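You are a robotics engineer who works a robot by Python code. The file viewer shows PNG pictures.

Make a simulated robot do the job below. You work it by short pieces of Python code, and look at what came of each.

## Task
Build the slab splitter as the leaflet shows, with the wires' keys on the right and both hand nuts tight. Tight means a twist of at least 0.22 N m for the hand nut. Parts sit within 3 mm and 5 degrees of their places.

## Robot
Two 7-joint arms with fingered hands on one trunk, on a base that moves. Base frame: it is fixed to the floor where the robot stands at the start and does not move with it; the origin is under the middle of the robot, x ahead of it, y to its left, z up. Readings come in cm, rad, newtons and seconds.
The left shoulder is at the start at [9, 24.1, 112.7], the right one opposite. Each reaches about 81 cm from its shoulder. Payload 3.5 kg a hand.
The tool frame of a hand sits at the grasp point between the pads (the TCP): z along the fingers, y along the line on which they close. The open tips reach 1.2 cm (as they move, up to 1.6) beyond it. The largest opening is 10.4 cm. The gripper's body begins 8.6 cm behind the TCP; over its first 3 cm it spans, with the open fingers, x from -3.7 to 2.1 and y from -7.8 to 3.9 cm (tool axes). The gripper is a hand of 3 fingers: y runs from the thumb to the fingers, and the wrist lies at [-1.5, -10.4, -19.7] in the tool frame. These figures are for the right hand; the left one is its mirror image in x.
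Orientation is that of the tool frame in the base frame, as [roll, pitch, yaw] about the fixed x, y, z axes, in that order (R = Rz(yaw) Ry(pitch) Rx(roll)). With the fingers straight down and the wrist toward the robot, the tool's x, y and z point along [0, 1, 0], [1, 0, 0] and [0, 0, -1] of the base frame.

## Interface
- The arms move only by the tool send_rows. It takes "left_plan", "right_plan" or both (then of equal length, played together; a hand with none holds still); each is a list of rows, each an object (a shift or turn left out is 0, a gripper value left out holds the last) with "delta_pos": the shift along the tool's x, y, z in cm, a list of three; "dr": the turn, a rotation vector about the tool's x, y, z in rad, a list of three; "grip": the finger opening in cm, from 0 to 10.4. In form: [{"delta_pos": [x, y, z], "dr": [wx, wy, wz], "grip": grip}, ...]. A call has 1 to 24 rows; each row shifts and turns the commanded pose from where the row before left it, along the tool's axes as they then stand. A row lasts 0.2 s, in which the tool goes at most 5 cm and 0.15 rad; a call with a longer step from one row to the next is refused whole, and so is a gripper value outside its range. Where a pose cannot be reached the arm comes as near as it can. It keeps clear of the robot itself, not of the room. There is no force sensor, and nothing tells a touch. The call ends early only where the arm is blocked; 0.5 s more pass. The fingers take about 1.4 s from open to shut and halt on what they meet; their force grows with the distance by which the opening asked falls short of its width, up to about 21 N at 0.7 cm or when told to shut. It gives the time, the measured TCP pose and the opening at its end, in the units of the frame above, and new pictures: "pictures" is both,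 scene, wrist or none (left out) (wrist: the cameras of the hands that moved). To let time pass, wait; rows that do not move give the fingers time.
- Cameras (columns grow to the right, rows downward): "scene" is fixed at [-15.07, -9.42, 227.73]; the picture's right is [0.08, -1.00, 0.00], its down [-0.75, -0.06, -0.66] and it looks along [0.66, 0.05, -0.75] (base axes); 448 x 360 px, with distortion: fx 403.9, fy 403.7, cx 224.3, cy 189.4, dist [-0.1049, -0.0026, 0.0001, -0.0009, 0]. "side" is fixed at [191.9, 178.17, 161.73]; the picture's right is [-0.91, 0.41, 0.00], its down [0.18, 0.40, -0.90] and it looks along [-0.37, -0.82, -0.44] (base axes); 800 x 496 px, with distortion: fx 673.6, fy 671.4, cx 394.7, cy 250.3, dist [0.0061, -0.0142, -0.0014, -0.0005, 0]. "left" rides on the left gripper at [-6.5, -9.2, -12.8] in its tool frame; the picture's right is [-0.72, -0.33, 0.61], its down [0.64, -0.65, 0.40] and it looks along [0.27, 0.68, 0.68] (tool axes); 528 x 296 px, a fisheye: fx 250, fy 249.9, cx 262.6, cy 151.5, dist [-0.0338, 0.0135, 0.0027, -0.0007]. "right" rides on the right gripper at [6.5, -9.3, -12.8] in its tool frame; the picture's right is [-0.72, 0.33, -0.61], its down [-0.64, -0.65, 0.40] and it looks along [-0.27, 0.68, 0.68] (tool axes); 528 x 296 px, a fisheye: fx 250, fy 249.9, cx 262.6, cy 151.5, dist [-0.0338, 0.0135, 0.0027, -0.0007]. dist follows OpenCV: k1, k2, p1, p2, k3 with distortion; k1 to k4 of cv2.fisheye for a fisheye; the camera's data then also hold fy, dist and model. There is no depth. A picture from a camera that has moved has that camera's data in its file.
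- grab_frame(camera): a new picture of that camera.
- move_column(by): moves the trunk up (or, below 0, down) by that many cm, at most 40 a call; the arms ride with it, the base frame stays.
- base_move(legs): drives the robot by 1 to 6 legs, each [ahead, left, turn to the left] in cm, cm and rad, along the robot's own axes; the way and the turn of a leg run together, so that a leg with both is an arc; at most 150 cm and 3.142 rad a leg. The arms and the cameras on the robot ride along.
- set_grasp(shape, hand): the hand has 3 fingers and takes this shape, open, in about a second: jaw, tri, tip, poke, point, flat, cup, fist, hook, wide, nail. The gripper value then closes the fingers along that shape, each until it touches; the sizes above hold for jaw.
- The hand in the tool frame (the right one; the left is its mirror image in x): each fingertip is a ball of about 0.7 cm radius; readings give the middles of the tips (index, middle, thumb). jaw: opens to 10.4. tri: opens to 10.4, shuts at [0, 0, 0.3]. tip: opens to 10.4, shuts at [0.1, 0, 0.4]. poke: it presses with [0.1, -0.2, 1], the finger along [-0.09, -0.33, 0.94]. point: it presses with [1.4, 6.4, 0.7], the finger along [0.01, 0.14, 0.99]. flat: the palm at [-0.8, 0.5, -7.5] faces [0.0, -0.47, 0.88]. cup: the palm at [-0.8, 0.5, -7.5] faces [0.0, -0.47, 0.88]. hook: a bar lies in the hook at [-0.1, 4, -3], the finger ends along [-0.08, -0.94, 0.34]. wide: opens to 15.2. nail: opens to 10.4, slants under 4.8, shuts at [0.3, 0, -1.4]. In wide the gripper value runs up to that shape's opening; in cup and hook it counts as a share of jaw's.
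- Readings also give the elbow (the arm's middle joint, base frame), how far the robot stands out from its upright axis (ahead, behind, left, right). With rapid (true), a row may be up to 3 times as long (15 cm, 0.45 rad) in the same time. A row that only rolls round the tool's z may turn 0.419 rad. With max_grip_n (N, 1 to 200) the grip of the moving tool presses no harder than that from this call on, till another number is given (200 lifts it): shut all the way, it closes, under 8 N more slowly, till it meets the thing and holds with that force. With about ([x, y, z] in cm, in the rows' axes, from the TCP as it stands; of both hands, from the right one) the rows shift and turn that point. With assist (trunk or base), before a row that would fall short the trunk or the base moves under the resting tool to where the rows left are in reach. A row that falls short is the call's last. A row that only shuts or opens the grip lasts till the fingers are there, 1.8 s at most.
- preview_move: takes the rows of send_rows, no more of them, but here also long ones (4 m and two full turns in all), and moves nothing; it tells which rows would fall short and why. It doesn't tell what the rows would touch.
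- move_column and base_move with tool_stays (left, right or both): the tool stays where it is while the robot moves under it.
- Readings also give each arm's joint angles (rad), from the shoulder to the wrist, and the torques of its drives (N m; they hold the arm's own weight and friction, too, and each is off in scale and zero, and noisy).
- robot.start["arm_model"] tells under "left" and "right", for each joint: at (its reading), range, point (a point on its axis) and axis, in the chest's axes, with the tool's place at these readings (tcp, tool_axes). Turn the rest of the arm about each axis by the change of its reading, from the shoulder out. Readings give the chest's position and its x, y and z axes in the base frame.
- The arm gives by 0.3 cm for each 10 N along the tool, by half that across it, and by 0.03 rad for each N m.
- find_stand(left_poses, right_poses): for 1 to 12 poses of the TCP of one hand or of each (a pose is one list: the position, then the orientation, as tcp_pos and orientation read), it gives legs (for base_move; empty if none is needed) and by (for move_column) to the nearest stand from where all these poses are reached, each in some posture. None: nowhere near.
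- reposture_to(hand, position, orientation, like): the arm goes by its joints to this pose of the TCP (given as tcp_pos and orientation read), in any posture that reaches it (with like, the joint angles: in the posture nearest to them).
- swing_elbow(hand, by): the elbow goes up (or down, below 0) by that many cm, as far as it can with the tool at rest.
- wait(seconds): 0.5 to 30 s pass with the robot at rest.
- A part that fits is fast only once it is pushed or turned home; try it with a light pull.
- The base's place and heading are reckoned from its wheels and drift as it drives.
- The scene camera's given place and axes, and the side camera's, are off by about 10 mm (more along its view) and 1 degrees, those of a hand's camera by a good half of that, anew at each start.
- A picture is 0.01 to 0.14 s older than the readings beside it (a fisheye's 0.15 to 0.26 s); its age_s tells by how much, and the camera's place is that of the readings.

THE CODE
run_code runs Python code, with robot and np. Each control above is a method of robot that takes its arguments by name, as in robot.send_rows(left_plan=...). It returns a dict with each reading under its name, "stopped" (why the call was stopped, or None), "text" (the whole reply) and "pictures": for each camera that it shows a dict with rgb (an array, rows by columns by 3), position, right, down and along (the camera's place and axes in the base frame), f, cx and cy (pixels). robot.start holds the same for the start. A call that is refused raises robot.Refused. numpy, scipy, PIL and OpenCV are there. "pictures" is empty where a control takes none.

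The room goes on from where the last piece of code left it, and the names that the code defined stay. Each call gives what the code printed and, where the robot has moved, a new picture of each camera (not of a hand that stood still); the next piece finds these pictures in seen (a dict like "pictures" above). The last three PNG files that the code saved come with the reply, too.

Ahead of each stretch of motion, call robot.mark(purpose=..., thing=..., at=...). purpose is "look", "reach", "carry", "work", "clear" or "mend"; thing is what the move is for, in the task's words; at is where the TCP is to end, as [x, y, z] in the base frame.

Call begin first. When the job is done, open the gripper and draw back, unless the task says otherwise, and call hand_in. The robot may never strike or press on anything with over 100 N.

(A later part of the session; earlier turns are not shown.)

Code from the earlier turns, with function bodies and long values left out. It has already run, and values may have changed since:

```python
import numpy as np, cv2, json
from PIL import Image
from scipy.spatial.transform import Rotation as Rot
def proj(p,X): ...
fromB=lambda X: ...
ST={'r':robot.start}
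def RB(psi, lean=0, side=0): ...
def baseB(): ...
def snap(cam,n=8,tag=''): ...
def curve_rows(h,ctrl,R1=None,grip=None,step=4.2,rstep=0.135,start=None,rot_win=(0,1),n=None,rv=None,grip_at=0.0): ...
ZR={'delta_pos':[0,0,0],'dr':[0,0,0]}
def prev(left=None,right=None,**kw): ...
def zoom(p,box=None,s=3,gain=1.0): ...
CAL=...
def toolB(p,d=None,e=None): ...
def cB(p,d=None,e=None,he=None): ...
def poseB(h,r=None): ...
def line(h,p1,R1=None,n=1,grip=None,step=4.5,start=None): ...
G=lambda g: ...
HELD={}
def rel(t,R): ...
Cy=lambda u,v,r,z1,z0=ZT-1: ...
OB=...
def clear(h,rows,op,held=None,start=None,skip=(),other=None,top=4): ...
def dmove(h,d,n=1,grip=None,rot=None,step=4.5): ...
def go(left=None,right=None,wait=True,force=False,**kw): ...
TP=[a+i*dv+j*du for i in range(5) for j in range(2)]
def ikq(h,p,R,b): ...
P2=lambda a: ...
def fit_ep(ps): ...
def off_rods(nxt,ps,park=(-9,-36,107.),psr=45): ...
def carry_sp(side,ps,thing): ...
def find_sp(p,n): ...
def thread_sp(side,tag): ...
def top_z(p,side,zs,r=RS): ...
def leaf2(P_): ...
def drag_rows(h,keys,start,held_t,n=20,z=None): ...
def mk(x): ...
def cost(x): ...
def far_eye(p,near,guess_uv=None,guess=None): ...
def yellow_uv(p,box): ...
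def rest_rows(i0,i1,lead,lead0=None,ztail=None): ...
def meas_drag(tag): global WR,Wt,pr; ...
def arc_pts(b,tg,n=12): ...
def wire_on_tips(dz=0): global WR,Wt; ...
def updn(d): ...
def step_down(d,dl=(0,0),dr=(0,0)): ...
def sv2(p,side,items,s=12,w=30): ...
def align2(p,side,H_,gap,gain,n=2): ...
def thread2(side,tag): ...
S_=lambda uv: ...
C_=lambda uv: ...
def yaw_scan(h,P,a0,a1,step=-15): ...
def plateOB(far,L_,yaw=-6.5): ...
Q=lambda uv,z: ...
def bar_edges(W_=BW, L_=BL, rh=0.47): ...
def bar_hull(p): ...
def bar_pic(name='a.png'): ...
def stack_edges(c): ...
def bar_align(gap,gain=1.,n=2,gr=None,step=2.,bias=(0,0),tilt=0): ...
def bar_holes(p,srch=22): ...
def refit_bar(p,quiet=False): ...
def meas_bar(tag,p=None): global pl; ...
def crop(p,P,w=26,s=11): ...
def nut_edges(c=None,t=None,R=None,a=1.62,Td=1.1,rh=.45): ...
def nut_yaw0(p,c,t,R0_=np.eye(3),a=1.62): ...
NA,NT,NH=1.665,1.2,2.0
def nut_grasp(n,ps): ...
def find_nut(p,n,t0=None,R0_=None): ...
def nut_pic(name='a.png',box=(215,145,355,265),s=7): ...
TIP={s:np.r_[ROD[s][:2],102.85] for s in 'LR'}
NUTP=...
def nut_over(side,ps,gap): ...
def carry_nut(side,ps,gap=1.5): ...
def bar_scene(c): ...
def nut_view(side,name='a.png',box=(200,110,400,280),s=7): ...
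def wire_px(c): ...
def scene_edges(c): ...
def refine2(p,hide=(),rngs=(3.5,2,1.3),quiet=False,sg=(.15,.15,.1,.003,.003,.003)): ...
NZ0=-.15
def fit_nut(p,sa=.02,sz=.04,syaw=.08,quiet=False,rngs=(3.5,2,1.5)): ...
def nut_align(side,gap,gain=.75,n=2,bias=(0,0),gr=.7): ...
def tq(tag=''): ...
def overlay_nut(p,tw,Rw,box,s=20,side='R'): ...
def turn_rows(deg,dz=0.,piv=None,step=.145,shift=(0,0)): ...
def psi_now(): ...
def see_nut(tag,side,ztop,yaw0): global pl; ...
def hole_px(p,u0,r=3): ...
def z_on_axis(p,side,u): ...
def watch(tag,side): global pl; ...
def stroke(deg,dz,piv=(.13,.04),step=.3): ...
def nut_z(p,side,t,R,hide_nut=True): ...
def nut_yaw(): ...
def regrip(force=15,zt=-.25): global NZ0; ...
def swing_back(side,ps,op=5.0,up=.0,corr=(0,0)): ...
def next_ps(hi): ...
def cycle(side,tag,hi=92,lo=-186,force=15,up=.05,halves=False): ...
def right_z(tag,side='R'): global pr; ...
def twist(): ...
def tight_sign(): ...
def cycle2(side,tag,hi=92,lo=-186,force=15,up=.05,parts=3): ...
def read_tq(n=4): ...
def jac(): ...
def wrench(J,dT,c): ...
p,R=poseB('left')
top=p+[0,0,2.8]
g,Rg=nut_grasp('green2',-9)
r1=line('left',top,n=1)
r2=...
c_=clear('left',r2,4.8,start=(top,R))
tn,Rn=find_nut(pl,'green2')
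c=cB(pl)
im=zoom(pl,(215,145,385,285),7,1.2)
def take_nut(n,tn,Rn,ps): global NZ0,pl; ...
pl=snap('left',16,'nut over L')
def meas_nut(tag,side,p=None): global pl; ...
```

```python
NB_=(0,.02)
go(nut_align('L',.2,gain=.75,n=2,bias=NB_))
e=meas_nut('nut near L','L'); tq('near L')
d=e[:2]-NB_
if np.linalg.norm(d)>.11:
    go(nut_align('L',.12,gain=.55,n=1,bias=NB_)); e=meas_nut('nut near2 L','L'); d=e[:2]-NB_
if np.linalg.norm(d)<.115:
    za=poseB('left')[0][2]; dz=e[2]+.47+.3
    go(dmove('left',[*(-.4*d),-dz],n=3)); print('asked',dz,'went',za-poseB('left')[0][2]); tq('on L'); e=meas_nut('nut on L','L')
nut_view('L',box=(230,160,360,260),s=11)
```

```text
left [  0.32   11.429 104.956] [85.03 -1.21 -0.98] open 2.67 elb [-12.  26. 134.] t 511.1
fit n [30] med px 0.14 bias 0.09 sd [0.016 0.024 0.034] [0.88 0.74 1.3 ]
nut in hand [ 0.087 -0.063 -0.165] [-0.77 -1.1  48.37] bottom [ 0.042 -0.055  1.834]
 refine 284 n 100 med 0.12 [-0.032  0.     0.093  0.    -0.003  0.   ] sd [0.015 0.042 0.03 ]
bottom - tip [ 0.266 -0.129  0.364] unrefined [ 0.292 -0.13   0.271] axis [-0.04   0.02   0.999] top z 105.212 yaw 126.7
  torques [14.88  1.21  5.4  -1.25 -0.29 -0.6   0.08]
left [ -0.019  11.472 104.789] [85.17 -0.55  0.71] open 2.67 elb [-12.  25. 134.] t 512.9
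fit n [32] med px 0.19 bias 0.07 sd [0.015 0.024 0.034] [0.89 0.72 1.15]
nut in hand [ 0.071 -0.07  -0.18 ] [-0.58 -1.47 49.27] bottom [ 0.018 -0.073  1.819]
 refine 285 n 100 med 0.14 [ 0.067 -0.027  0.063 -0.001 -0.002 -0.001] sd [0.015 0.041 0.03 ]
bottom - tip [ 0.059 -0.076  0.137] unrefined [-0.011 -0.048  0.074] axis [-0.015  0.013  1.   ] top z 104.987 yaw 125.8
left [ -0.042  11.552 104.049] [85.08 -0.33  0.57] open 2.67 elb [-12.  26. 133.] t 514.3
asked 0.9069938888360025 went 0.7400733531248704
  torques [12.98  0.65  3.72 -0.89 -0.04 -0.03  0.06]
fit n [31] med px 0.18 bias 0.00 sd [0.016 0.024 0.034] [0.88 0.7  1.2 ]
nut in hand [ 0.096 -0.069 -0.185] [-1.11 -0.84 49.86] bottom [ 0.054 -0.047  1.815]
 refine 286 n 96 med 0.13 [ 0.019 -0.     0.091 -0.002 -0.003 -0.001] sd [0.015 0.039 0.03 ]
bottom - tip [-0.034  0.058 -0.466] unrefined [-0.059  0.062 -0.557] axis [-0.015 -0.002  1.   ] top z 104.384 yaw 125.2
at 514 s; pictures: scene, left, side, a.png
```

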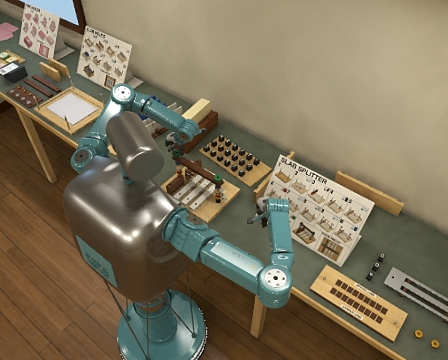

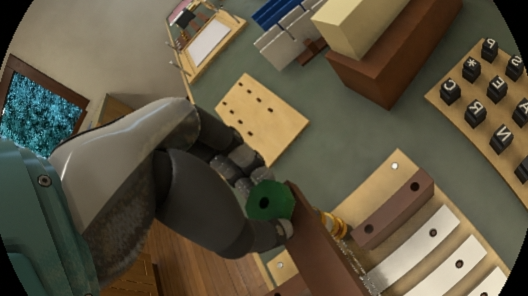

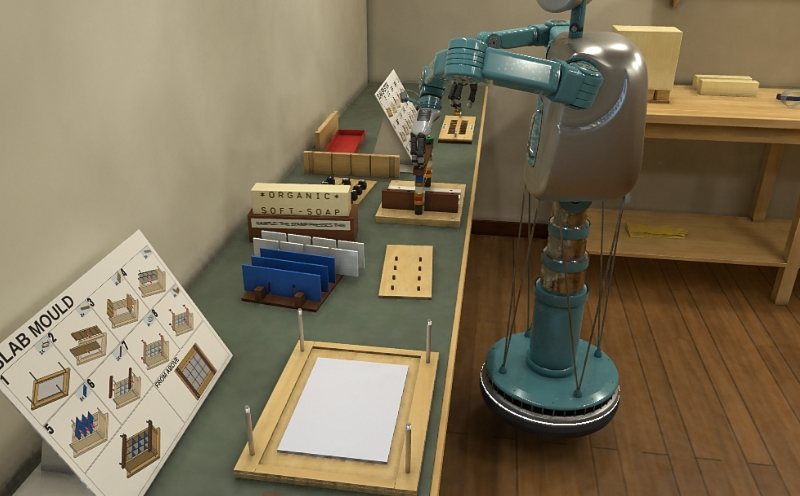

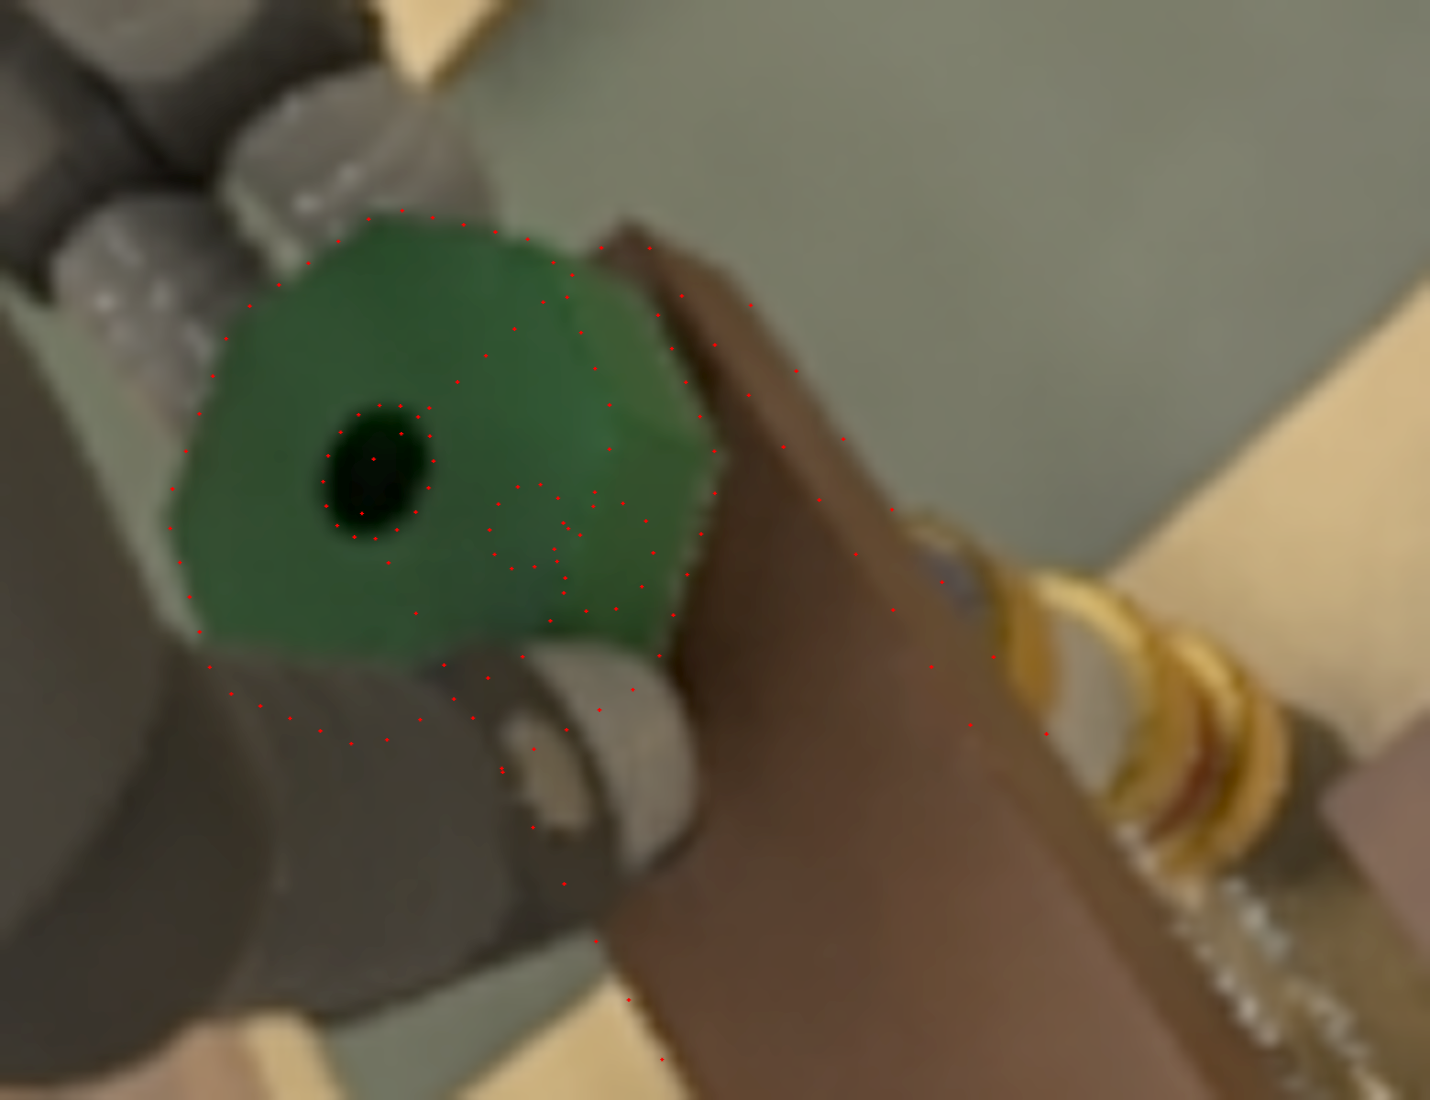

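```python
robot.mark(purpose='work',thing='hand nut',at=list(fromB(TIP['L']+[0,0,.8])))
print('z0',nut_z(pl,'L',*HELD['left'])); CAL['pic'][pl['id']]=np.zeros(6)
rows=turn_rows(272,.2,piv=(.09,-.02)); print(clear('left',rows,2.8,skip=('bar','rodL','stackL')))
stroke(67,.15,piv=(.08,-.04),step=.15); watch('L s1a','L'); print(twist())
assert not tight_sign()
stroke(204,.08,piv=(.1,0),step=.3); watch('L s1b','L'); print(twist(),ST['r']['left_joint angles'],nut_z(pl,'L',*HELD['left'])); CAL['pic'][pl['id']]=np.zeros(6)
def side_pic(tag,name='b.png'):
    p=snap('side',24,tag); SIDE.append(p); Image.fromarray(np.hstack([zoom(q,(405,135,437,180),12,1.4) for q in SIDE[-4:]])).save(name)
SIDE=[]; side_pic('L s1')
```

```text
z0 (array([ -0.029,  11.41 , 104.492]), 126.8, 0.18)
[('fenceN', (9.2, 28, 1)), ('fenceF', (9.22, 19, 1)), ('soap2', (13.08, 7, 6)), ('soap', (13.47, 8, 4))]
left [  0.129  11.38  104.14 ] [18.31 -0.46 -0.37] open 2.63 elb [-18.  34. 135.] t 516.9
  torques [ 9.25 -0.81  2.65  0.2   0.46  0.18 -0.08]
nut in hand [ 0.096 -0.01  -0.19 ] [-2.49 -0.42 48.79] bottom [0.048 0.061 1.808]
  n 35 med 0.11 hand yaw 18.3 nut yaw 59.5 top 104.333 [[-0.58, 2.1, 0.33], [1.15, 1.82, 0.27], [-0.01, -2.18, 0.31]] 2.63
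3.789999999999992
left [ -0.138  11.395 103.984] [174.02   0.71   0.39] open 2.63 elb [-11.  26. 128.] t 520.2
  torques [12.93  1.2   2.68 -0.47 -0.15 -0.3   0.07]
nut in hand [ 0.093 -0.026 -0.216] [-2.39 -1.95 48.92] bottom [-0.001  0.02   1.781]
  n 36 med 0.13 hand yaw -186.0 nut yaw -144.9 top 104.191 [[-0.48, 2.0, 0.38], [1.15, 1.82, 0.27], [-0.01, -2.18, 0.31]] 2.63
3.9200000000000017 [1.735, 0.459, -1.834, 1.248, 2.131, -1.895, -2.449] (array([ -0.028,  11.444, 104.321]), -143.3, 0.13)
at 520 s; pictures: scene, left, side, a.png, b.png
```

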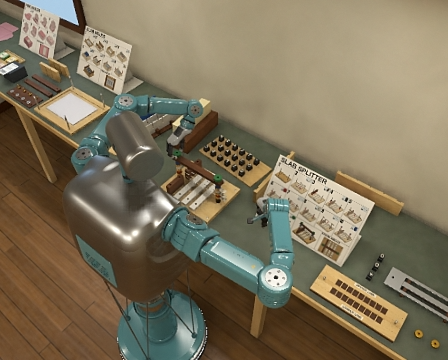

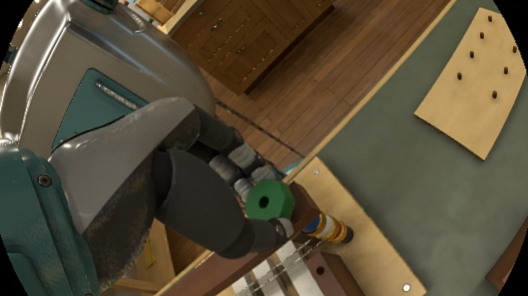

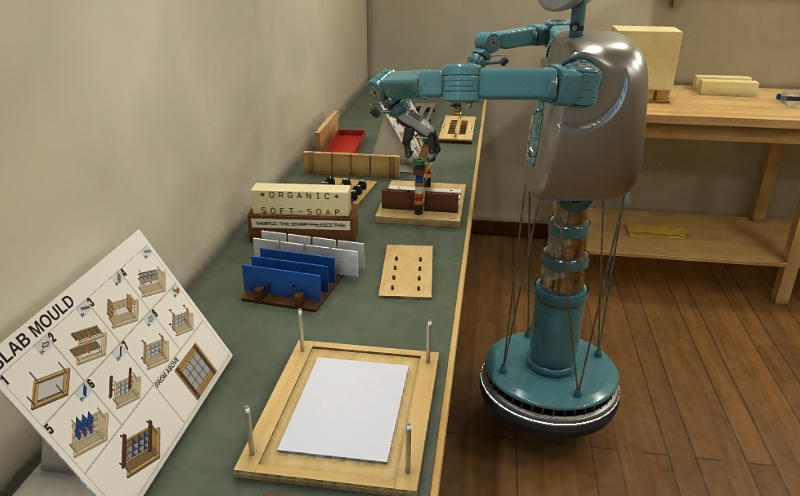

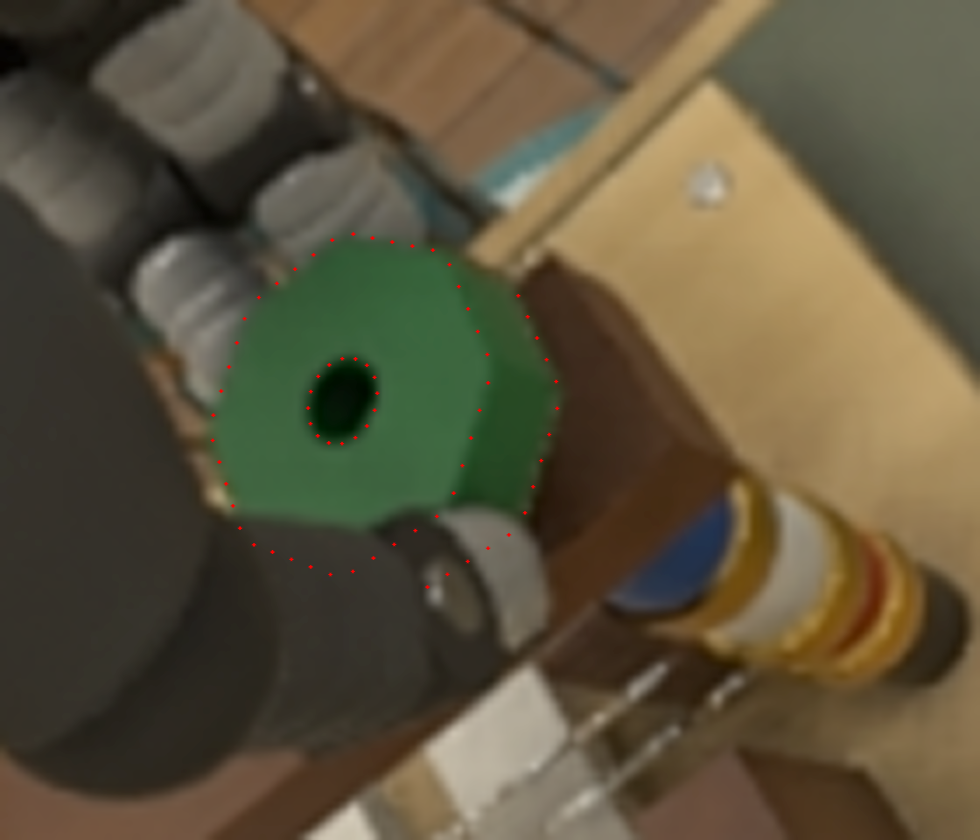

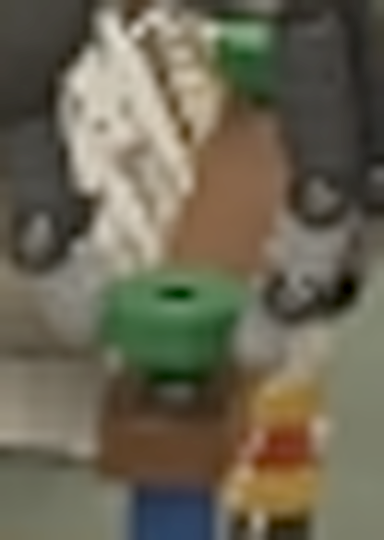

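```python
TOT=271
def cycleL(tag,hi=105,lo=-190,force=15,up=.05,parts=1):
    global TOT
    ps=next_ps(hi); y=ps-2; zt=(toolB(pl)[0]+toolB(pl)[1]@HELD['left'][0])[2]
    swing_back('L',ps,up=up); see_nut(tag+' open','L',zt,y); regrip(force); deg=psi_now()-lo
    for k in range(parts):
        stroke(deg/parts,.12/parts); TOT+=deg/parts; watch(tag+' %d'%k,'L'); print('  twist %.1f total %.0f'%(twist(),TOT))
        if tight_sign(): break
    print('  height',nut_z(pl,'L',*HELD['left'])); CAL['pic'][pl['id']]=np.zeros(6); side_pic(tag); return tight_sign()
if not cycleL('L s2',up=.25): cycleL('L s3')
```

```text
left [ -0.075  11.535 103.848] [82.06 -0.46  0.89] open 5.01 elb [-12.  26. 134.] t 525.3
fit n [48] med px 0.09 bias 0.03 sd [0.019 0.03  0.042] [0.44 0.41 0.77]
nut in tool [ 0.001 -0.129 -0.464] bench [ -0.066  11.391 104.318] yaw 82.8 axis [-0.     0.023  1.   ]
left [ -0.003  11.42  104.029] [84.74 -0.41  0.91] open 2.85 elb [-12.  26. 133.] t 526.7
  shift [-0.129 -0.159 -0.214] turn -2.700000000000003
left [  0.058  11.561 103.993] [170.03   1.03   0.61] open 2.65 elb [-11.  26. 128.] t 530.9
  torques [16.54  1.63  4.29 -1.06 -0.36 -0.5   0.11]
nut in hand [ 0.121  0.022 -0.319] [-1.5  -2.06 97.37] bottom [0.044 0.005 1.68 ]
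  n 34 med 0.13 hand yaw -190.0 nut yaw 162.6 top 104.308 [[-0.56, 2.06, 0.41], [1.05, 2.01, 0.34], [0.06, -2.09, 0.34]] 2.65
  twist 7.4 total 546
  height (array([  0.044,  11.284, 104.436]), 160.0, 0.47)
left [  0.082  11.478 103.915] [74.68 -0.55  0.76] open 4.88 elb [-12.  27. 133.] t 535.9
fit n [50] med px 0.16 bias 0.07 sd [0.022 0.034 0.048] [0.42 0.44 0.82]
nut in tool [ 0.076 -0.144 -0.363] bench [  0.017  11.385 104.313] yaw 76.2 axis [0.005 0.017 1.   ]
left [  0.021  11.338 103.824] [78.21 -0.57  0.67] open 2.72 elb [-12.  26. 133.] t 537.7
  shift [-0.054 -0.174 -0.113] turn -3.469999999999999
left [  0.054  11.518 103.769] [170.11   1.42   0.9 ] open 2.76 elb [-11.  26. 128.] t 541.9
  torques [16.71 -0.43  5.62 -0.18  0.48  0.12 -0.08]
nut in hand [ 0.029  0.022 -0.274] [-2.83 -2.79 93.51] bottom [-0.095  0.019  1.722]
  n 35 med 0.10 hand yaw -189.9 nut yaw 166.6 top 104.069 [[-0.63, 2.13, 0.43], [1.14, 2.01, 0.33], [-0.08, -2.07, 0.22]] 2.76
  twist 3.5 total 814
  height (array([ -0.003,  11.393, 104.178]), 168.9, 0.07)
at 542 s; pictures: scene, left, side, a.png, b.png
```

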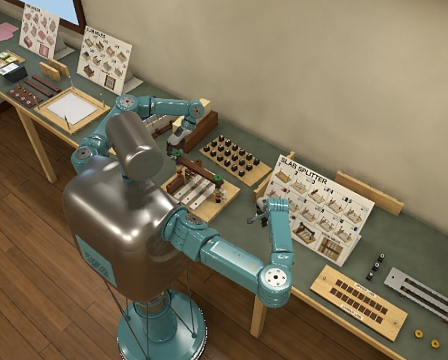

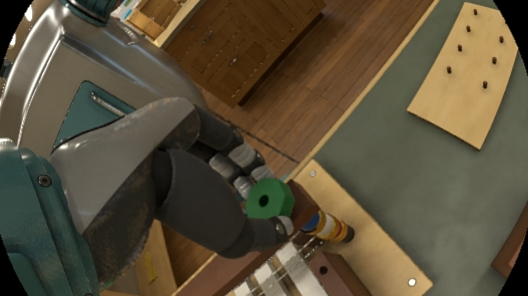

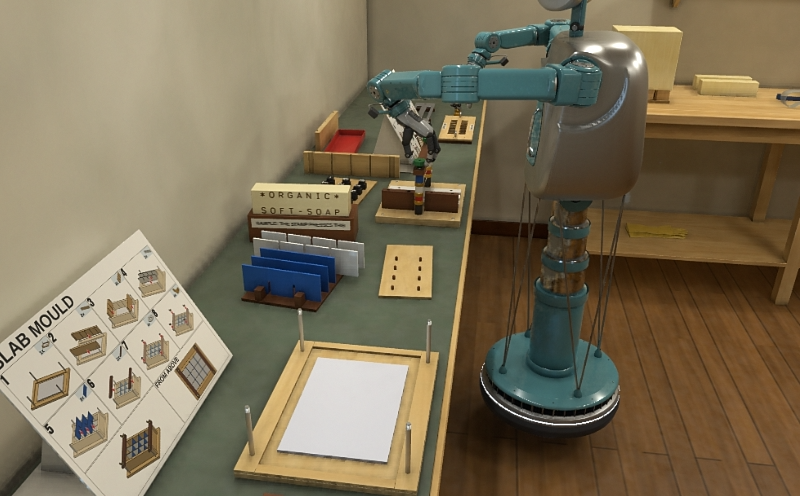

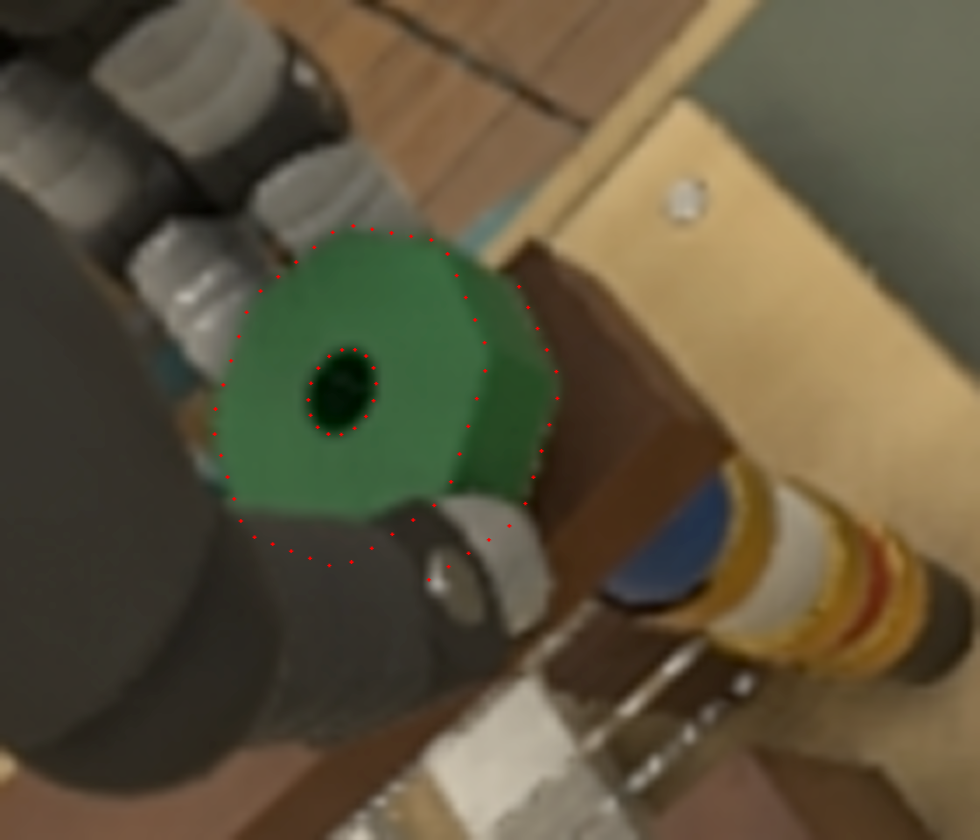

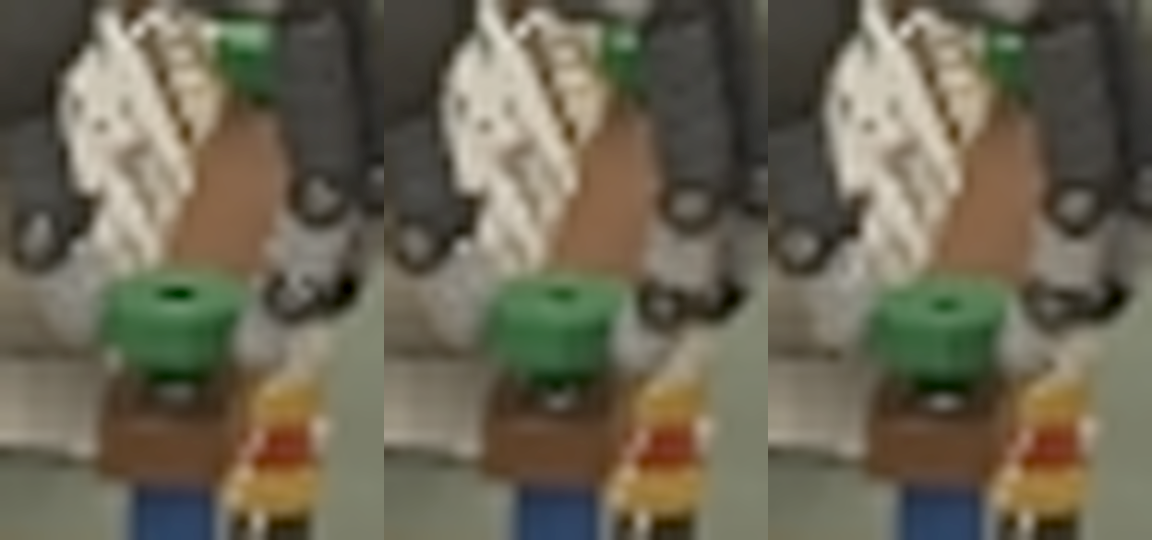

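```python
def regrip(force=15,zt=-.25):
    global NZ0
    t,R=HELD['left']; d=t-[.11,.02,zt]; a=rel(t,R)[1][2]; a=(a+22.5)%45-22.5-2; Rt=poseB('left')[1]; lv=Rt.T@Rot.align_vectors([[0,0,-1.]],[Rt[:,2]])[0].as_rotvec()*.8
    if np.linalg.norm(d)<.13 and abs(a)<3 and np.linalg.norm(lv)<.012: rows=G(0); d=d*0; rv=np.zeros(3)
    else: rv=np.array([lv[0],lv[1],np.radians(np.clip(a,-7,7))]); rows=[{'delta_pos':[float(x) for x in d],'dr':[float(x) for x in rv],'grip':3.9}]+G(0)
    go(rows,max_grip_n=force,wait=False); HELD['left']=(t-d,Rot.from_rotvec(-rv).as_matrix()@R); NZ0=float(HELD['left'][0][2]); print('  shift',d,'turn',np.degrees(rv))
def tight_sign(): return twist()<-5 or twist()>12 or ST['r']['left_joint torques'][6]<-.22
if not cycleL('L s4',up=.0): cycleL('L s5',up=0.03,parts=4)
```

```text
left [  0.11   11.379 103.824] [78.28 -0.41  0.54] open 4.96 elb [-12.  26. 133.] t 546.8
fit n [52] med px 0.13 bias 0.04 sd [0.019 0.03  0.044] [0.4  0.43 0.77]
nut in tool [ 0.127  0.036 -0.288] bench [ -0.008  11.413 104.11 ] yaw 77.4 axis [0.007 0.022 1.   ]
left [  0.125  11.426 103.862] [78.28 -0.41  0.57] open 2.79 elb [-12.  26. 133.] t 548.5
  shift [ 0.  0. -0.] turn [0. 0. 0.]
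left [ -0.087  11.468 103.822] [169.86   1.01   0.67] open 2.81 elb [-11.  25. 129.] t 552.7
  torques [15.22  0.56  4.13 -0.63 -0.19 -0.28  0.06]
nut in hand [ 0.078 -0.039 -0.312] [-1.93 -1.98 94.99] bottom [-0.008 -0.044  1.686]
  n 34 med 0.11 hand yaw -190.1 nut yaw 164.9 top 104.117 [[-0.56, 2.01, 0.44], [1.12, 1.91, 0.21], [-0.09, -2.2, 0.13]] 2.81
  twist 5.0 total 1082
  height (array([  0.044,  11.284, 104.237]), 166.4, 0.56)
left [  0.169  11.418 103.632] [76.9  -0.22  0.88] open 5.02 elb [-12.  26. 133.] t 557.8
fit n [50] med px 0.17 bias 0.03 sd [0.02  0.032 0.046] [0.41 0.43 0.77]
nut in tool [ 0.132 -0.133 -0.409] bench [  0.004  11.339 104.09 ] yaw 78.0 axis [0.013 0.015 1.   ]
left [  0.053  11.48  103.708] [79.96 -0.24  0.22] open 2.9 elb [-12.  26. 133.] t 559.6
  shift [ 0.022 -0.153 -0.159] turn [-0.176 -0.704 -3.08 ]
left [ -0.001  11.326 103.708] [12.78 -0.14 -0.31] open 2.78 elb [-18.  35. 134.] t 561.7
  torques [12.66 -1.13  5.48 -0.67 -0.49 -0.03  0.14]
nut in hand [ 0.138  0.032 -0.217] [-1.23  0.22 94.32] bottom [0.115 0.063 1.783]
  n 34 med 0.13 hand yaw 12.8 nut yaw 8.5 top 103.920 [[-0.63, 2.11, 0.49], [1.1, 2.02, 0.37], [-0.08, -2.17, 0.29]] 2.78
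  twist 4.3 total 1150
left [ -0.16   11.343 103.661] [-54.62   0.15  -0.38] open 2.72 elb [-23.  41. 131.] t 563.4
  torques [11.68 -1.49  5.25  0.09  0.22  0.2   0.15]
nut in hand [ 0.096 -0.04  -0.283] [-3.24 -0.65 95.08] bottom [0.008 0.013 1.714]
  n 34 med 0.16 hand yaw -54.6 nut yaw -59.7 top 103.978 [[-0.63, 2.11, 0.49], [1.12, 2.07, 0.5], [-0.08, -2.17, 0.29]] 2.72
  twist 5.1 total 1217
left [ -0.211  11.57  103.687] [-122.14    0.54    0.  ] open 2.78 elb [-16.  35. 128.] t 565.2
  torques [15.37  1.62  5.41 -0.3   0.41 -0.55  0.14]
nut in hand [ 0.13  -0.024 -0.264] [-0.03 -0.55 91.63] bottom [ 0.117 -0.035  1.736]
  n 32 med 0.08 hand yaw -122.1 nut yaw -123.8 top 103.970 [[-0.63, 2.11, 0.49], [1.09, 2.02, 0.41], [-0.08, -2.17, 0.29]] 2.78
  twist 1.6 total 1285
left [ -0.112  11.503 103.747] [170.2    0.13   0.45] open 2.71 elb [-11.  26. 127.] t 567.0
  torques [16.74  1.06  5.04 -0.89  0.25 -0.51  0.12]
nut in hand [ 0.104 -0.033 -0.256] [-1.94 -1.46 94.45] bottom [ 0.029 -0.025  1.742]
  n 33 med 0.12 hand yaw -189.8 nut yaw 165.8 top 104.023 [[-0.61, 2.05, 0.41], [1.09, 2.02, 0.41], [-0.08, -2.17, 0.29]] 2.71
  twist 4.5 total 1352
  height (array([  0.045,  11.275, 104.127]), 167.2, 0.42)
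at 567 s; pictures: scene, side, a.png, b.png
```

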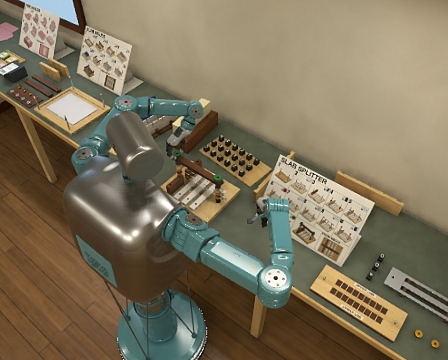

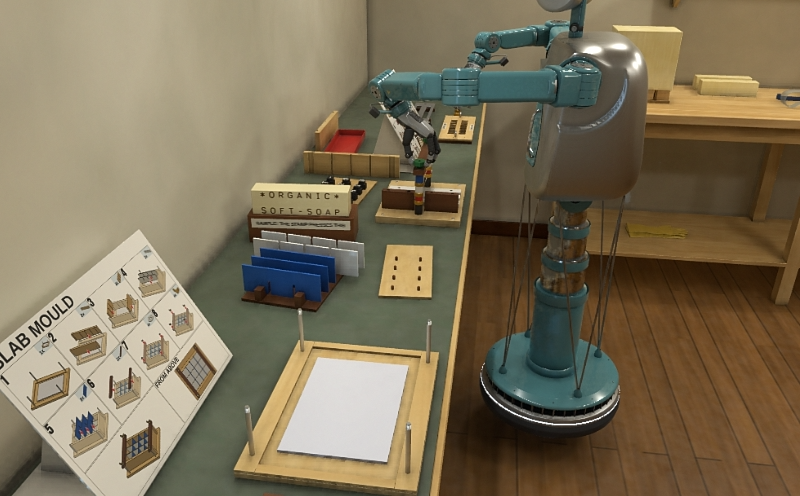

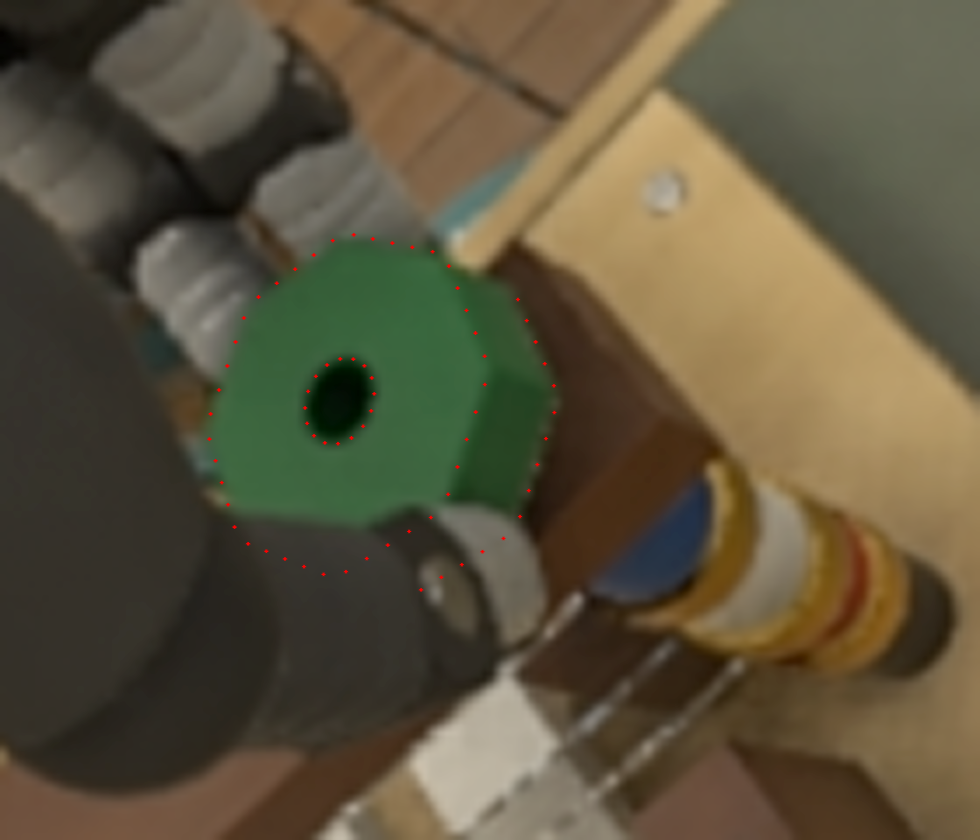

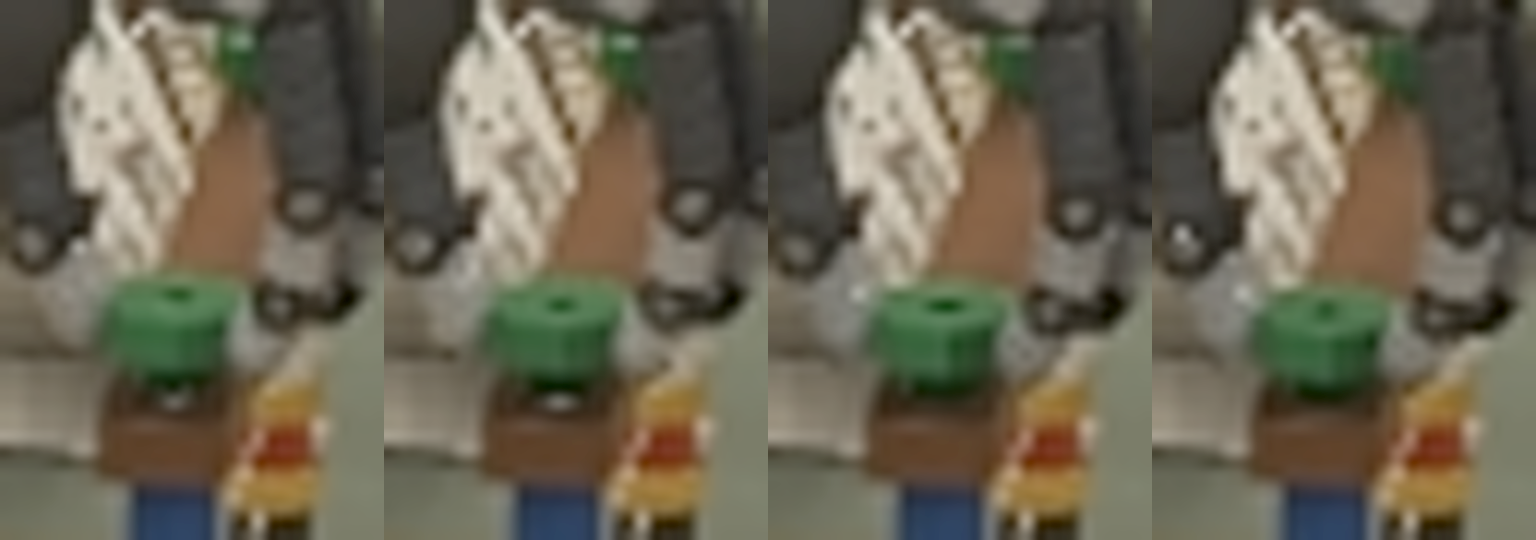

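```python
r_=cycleL('L s6',up=.03,parts=4); print(r_)
```

```text
left [  0.092  11.417 103.697] [77.72 -0.42 -0.02] open 4.94 elb [-12.  26. 133.] t 571.8
fit n [50] med px 0.10 bias 0.08 sd [0.02  0.031 0.045] [0.45 0.4  0.79]
nut in tool [ 0.088 -0.114 -0.361] bench [ -0.028  11.357 104.055] yaw 78.4 axis [0.007 0.027 1.   ]
left [  0.106  11.385 103.776] [80.62  0.24  0.19] open 2.82 elb [-12.  26. 133.] t 574.3
  shift [-0.022 -0.134 -0.111] turn [-0.336  0.013 -2.66 ]
left [  0.036  11.328 103.805] [12.9  -0.16  0.17] open 2.68 elb [-18.  35. 134.] t 576.1
  torques [12.99 -0.56  5.98 -0.93 -0.61 -0.09  0.15]
nut in hand [ 0.173 -0.046 -0.158] [-0.34 -0.42 91.74] bottom [ 0.156 -0.049  1.842]
  n 34 med 0.15 hand yaw 12.9 nut yaw 11.2 top 103.905 [[-0.6, 2.0, 0.39], [1.13, 1.98, 0.36], [-0.1, -2.15, 0.3]] 2.68
  twist 1.7 total 1420
left [ -0.143  11.34  103.764] [-54.57   0.29   0.05] open 2.8 elb [-23.  40. 131.] t 578.4
  torques [11.62 -0.45  4.65 -0.96 -0.29 -0.08 -0.06]
nut in hand [ 0.112 -0.08  -0.226] [-1.87 -1.31 85.47] bottom [ 0.041 -0.064  1.773]
  n 35 med 0.15 hand yaw -54.6 nut yaw -50.0 top 103.973 [[-0.43, 2.08, 0.39], [1.13, 1.98, 0.36], [-0.14, -2.22, 0.3]] 2.8
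  twist -4.5 total 1488
left [ -0.3    11.619 103.59 ] [-121.59    0.06   -0.59] open 2.82 elb [-16.  35. 127.] t 580.1
  torques [16.13 -0.86  6.68 -1.41  0.18  0.91 -0.45]
nut in hand [ 0.341  0.003 -0.279] [-0.01 -1.65 64.29] bottom [ 0.295 -0.026  1.72 ]
  n 24 med 0.06 hand yaw -121.6 nut yaw -95.9 top 103.889 [[-0.67, 1.99, 0.45], [1.13, 1.98, 0.36], [-0.46, -1.96, 0.24]] 2.82
  twist 19.3 total 1555
  height (array([ -0.051,  11.43 , 103.884]), -95.3, 0.16)
True
at 580 s; pictures: scene, left, side, a.png, b.png
```

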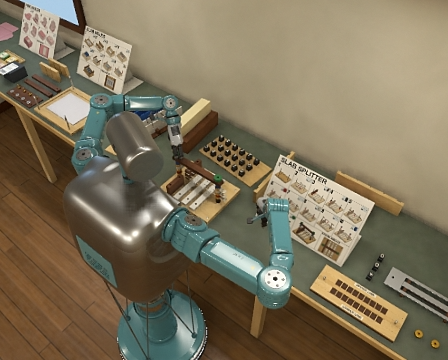

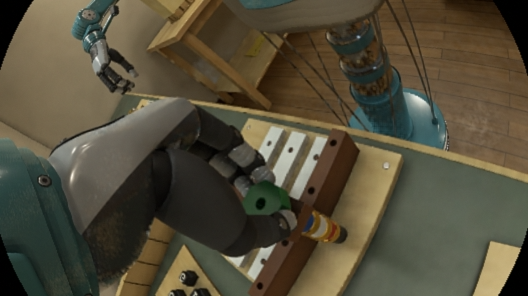

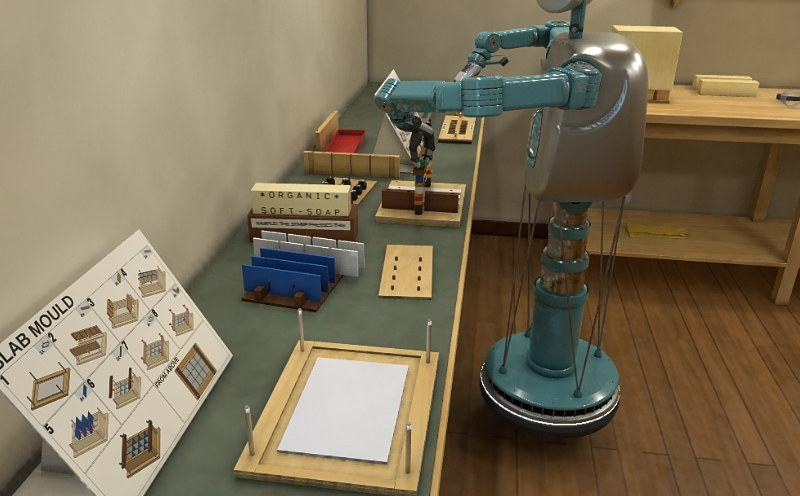

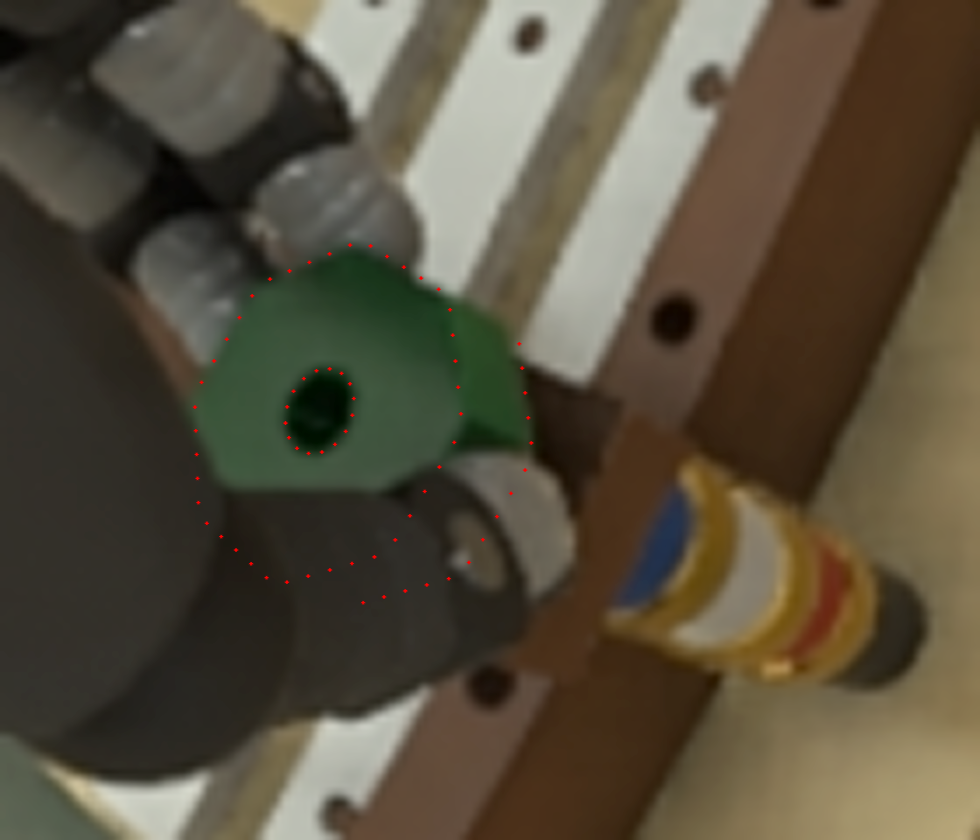

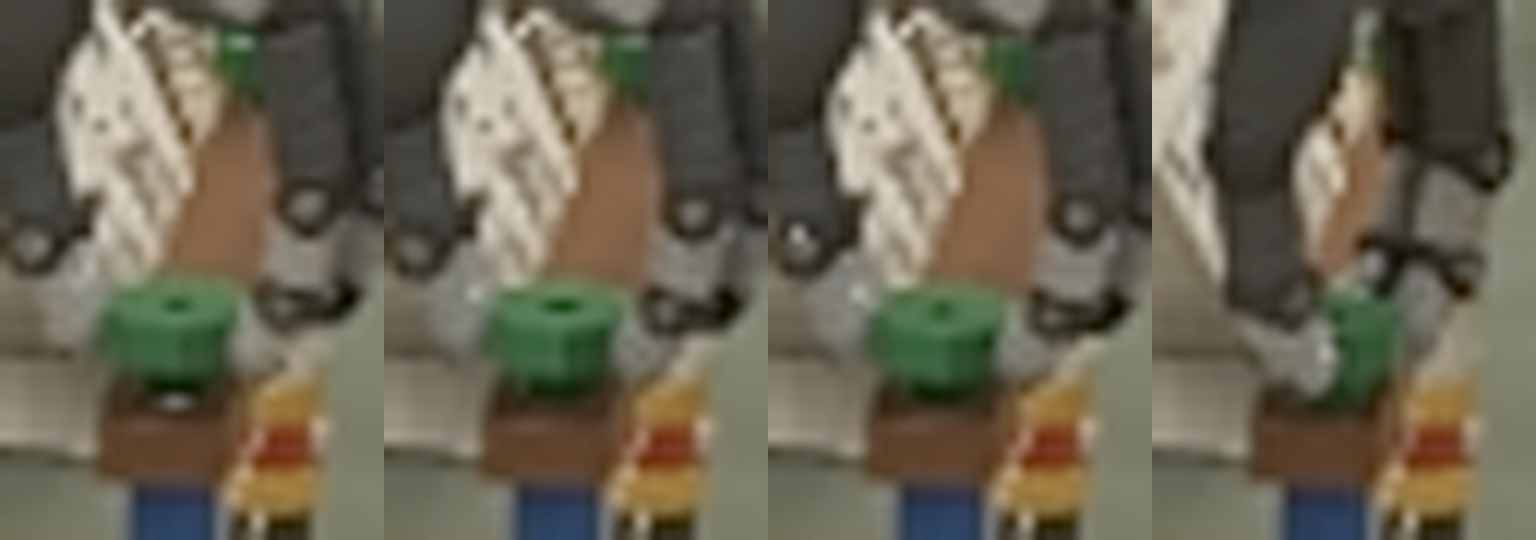

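```python
go(G(0)+[ZR],max_grip_n=200,wait=False)
stroke(8,0,piv=(.3,-.05),step=.06); T2=read_tq(3); print(T2); watch('L firm','L'); J2=jac(); cL=HELD['left'][0].copy(); yl=nut_yaw()
p,R=poseB('left')
robot.mark(purpose='clear',thing='hand nut',at=list(fromB(p+[0,0,4])))
go(G(4.9)); T0=read_tq(3); dT=T2-T0; print(dT); wrench(J2,dT,cL)
tn,yn=see_nut('L done','L',103.9,yl); print(nut_z(pl,'L',*HELD['left'])); NUTL=(tn,yn)
```

```text
left [ -0.36   11.628 103.59 ] [-121.67    0.07   -0.66] open 2.74 elb [-16.  35. 127.] t 580.7
left [ -0.338  11.655 103.603] [-129.82    0.15   -0.33] open 2.72 elb [-15.  34. 127.] t 582.2
[[16.7  -0.68  6.99 -0.82  0.14  0.85 -0.53]
 [16.36 -0.48  6.94 -1.19  0.11  0.91 -0.5 ]
 [16.27 -0.39  6.97 -1.22  0.12  0.91 -0.54]]
[16.443 -0.517  6.967 -1.077  0.123  0.89  -0.523]
  torques [16.27 -0.39  6.97 -1.22  0.12  0.91 -0.54]
nut in hand [ 0.429  0.049 -0.22 ] [-0.34 -3.37 60.64] bottom [0.326 0.002 1.776]
  n 25 med 0.09 hand yaw -129.8 nut yaw -100.5 top 103.805 [[-0.58, 1.9, 0.44], [1.13, 1.98, 0.36], [-0.37, -2.01, 0.31]] 2.72
left [ -0.098  11.466 103.587] [-130.43    0.16   -0.02] open 4.93 elb [-15.  34. 128.] t 585.1
[[15.64  0.81  5.76 -0.41  0.52 -0.25  0.13]
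 [15.62  0.94  5.99 -0.34  0.52 -0.23  0.1 ]
 [15.61  0.72  5.82 -0.49  0.47 -0.21  0.1 ]]
[ 0.82  -1.34   1.11  -0.663 -0.38   1.12  -0.633]
force [ 6.2 -1.7  1.1] moment [-0.014 -0.001  0.476] sd Mz 0.081 about the nut 0.487 res [ 0.08  0.07 -0.01  0.1  -0.01  0.01  0.  ]
fit n [52] med px 0.18 bias 0.02 sd [0.02  0.031 0.045] [0.49 0.35 0.8 ]
nut in tool [ 0.068 -0.006 -0.335] bench [ -0.005  11.459 103.886] yaw -100.0 axis [ 0.005 -0.014  1.   ]
(array([ -0.066,  11.447, 103.865]), -100.2, 0.17)
at 586 s; pictures: scene, left, side, a.png
```

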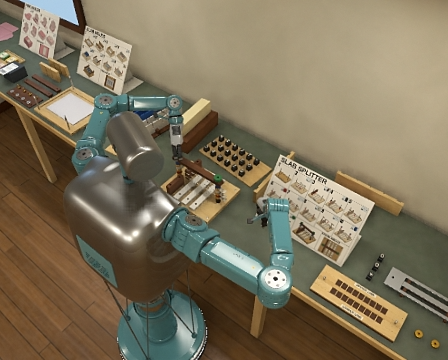

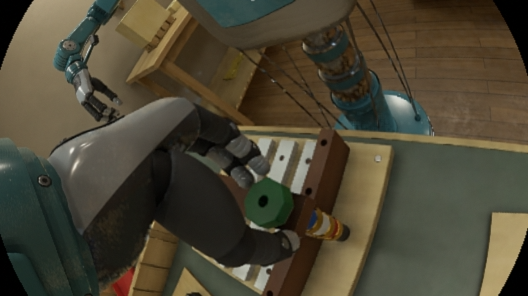

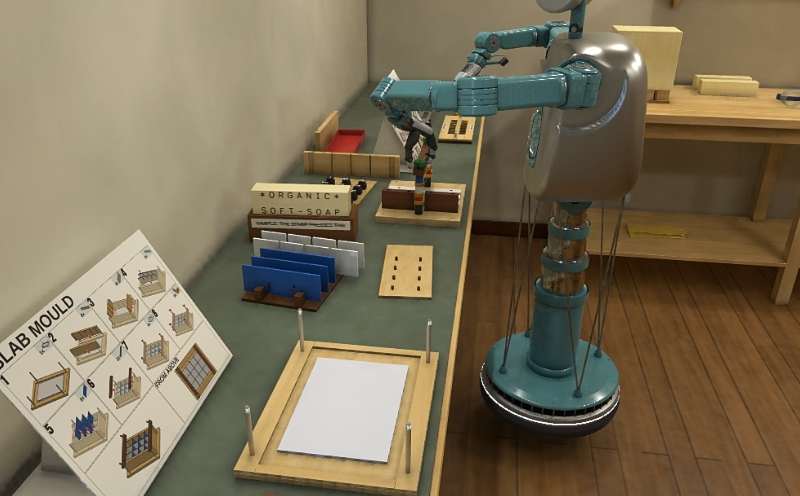

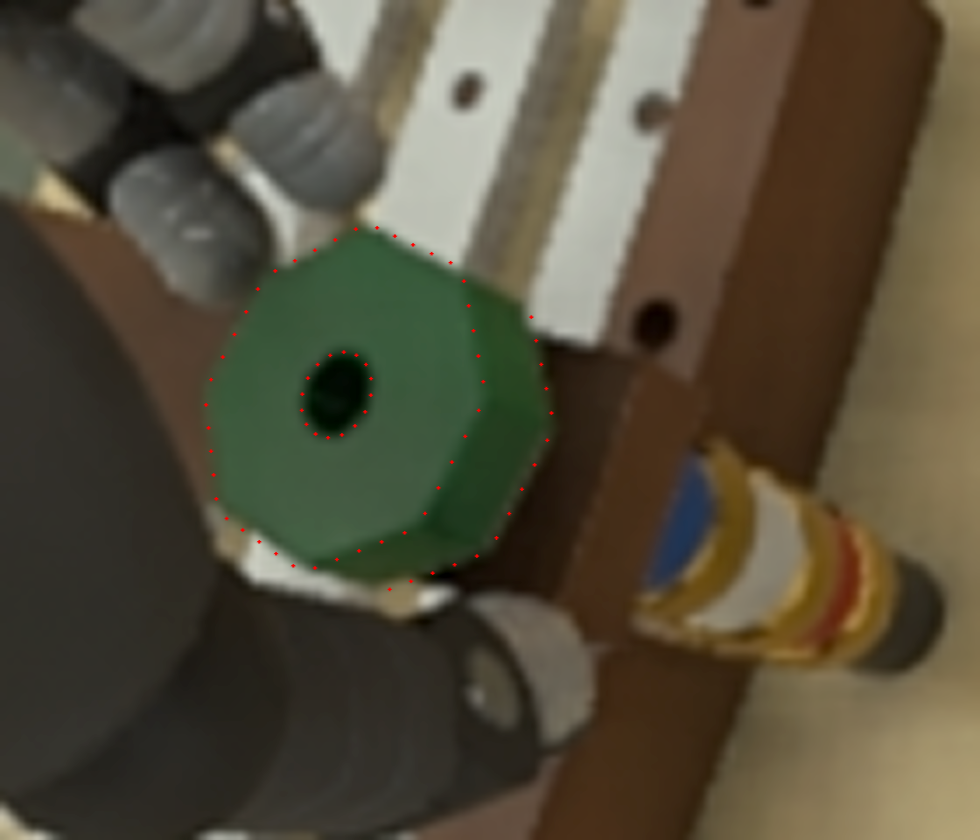

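```python
OB['nutL']=Cy(0,11.43,1.8,104,101.9)
p,R=poseB('left'); top=p+[0,0,2.8]; goal=np.array([-7,29,112.])
r1=line('left',top,n=1)
r2=curve_rows('left',[top+[0,2,4],goal],RB(-45),start=(top,R),rot_win=(.0,1)); c_=clear('left',r2,4.9,start=(top,R)); print(len(r2),c_); assert c_[0][1][0]>.9
robot.mark(purpose='clear',thing='hand nut',at=list(fromB(goal)))
go(r1+r2)
pl=snap('left',24,'final'); pr=snap('right',24,'final'); ps_=snap('side',24,'final'); sc=snap('scene',24,'final')
Image.fromarray(zoom(pl,(200,0,528,260),4.5,1.25)).save('a.png')
Image.fromarray(np.hstack([zoom(ps_,(370,125,475,230),7.5,1.3),zoom(sc,(150,135,255,240),7.5,1.3)])).save('b.png')
```

```text
12 [('nutL', (1.97, 0, 1)), ('bar', (3.71, 0, 1)), ('rodL', (3.77, 0, 1)), ('stackL', (5.51, 0, 1))]
left [ -7.006  29.008 112.032] [-44.99   0.15   0.19] open 4.93 elb [-40.  46. 126.] t 589.7
at 590 s; pictures: scene, left, side, a.png, b.png
```

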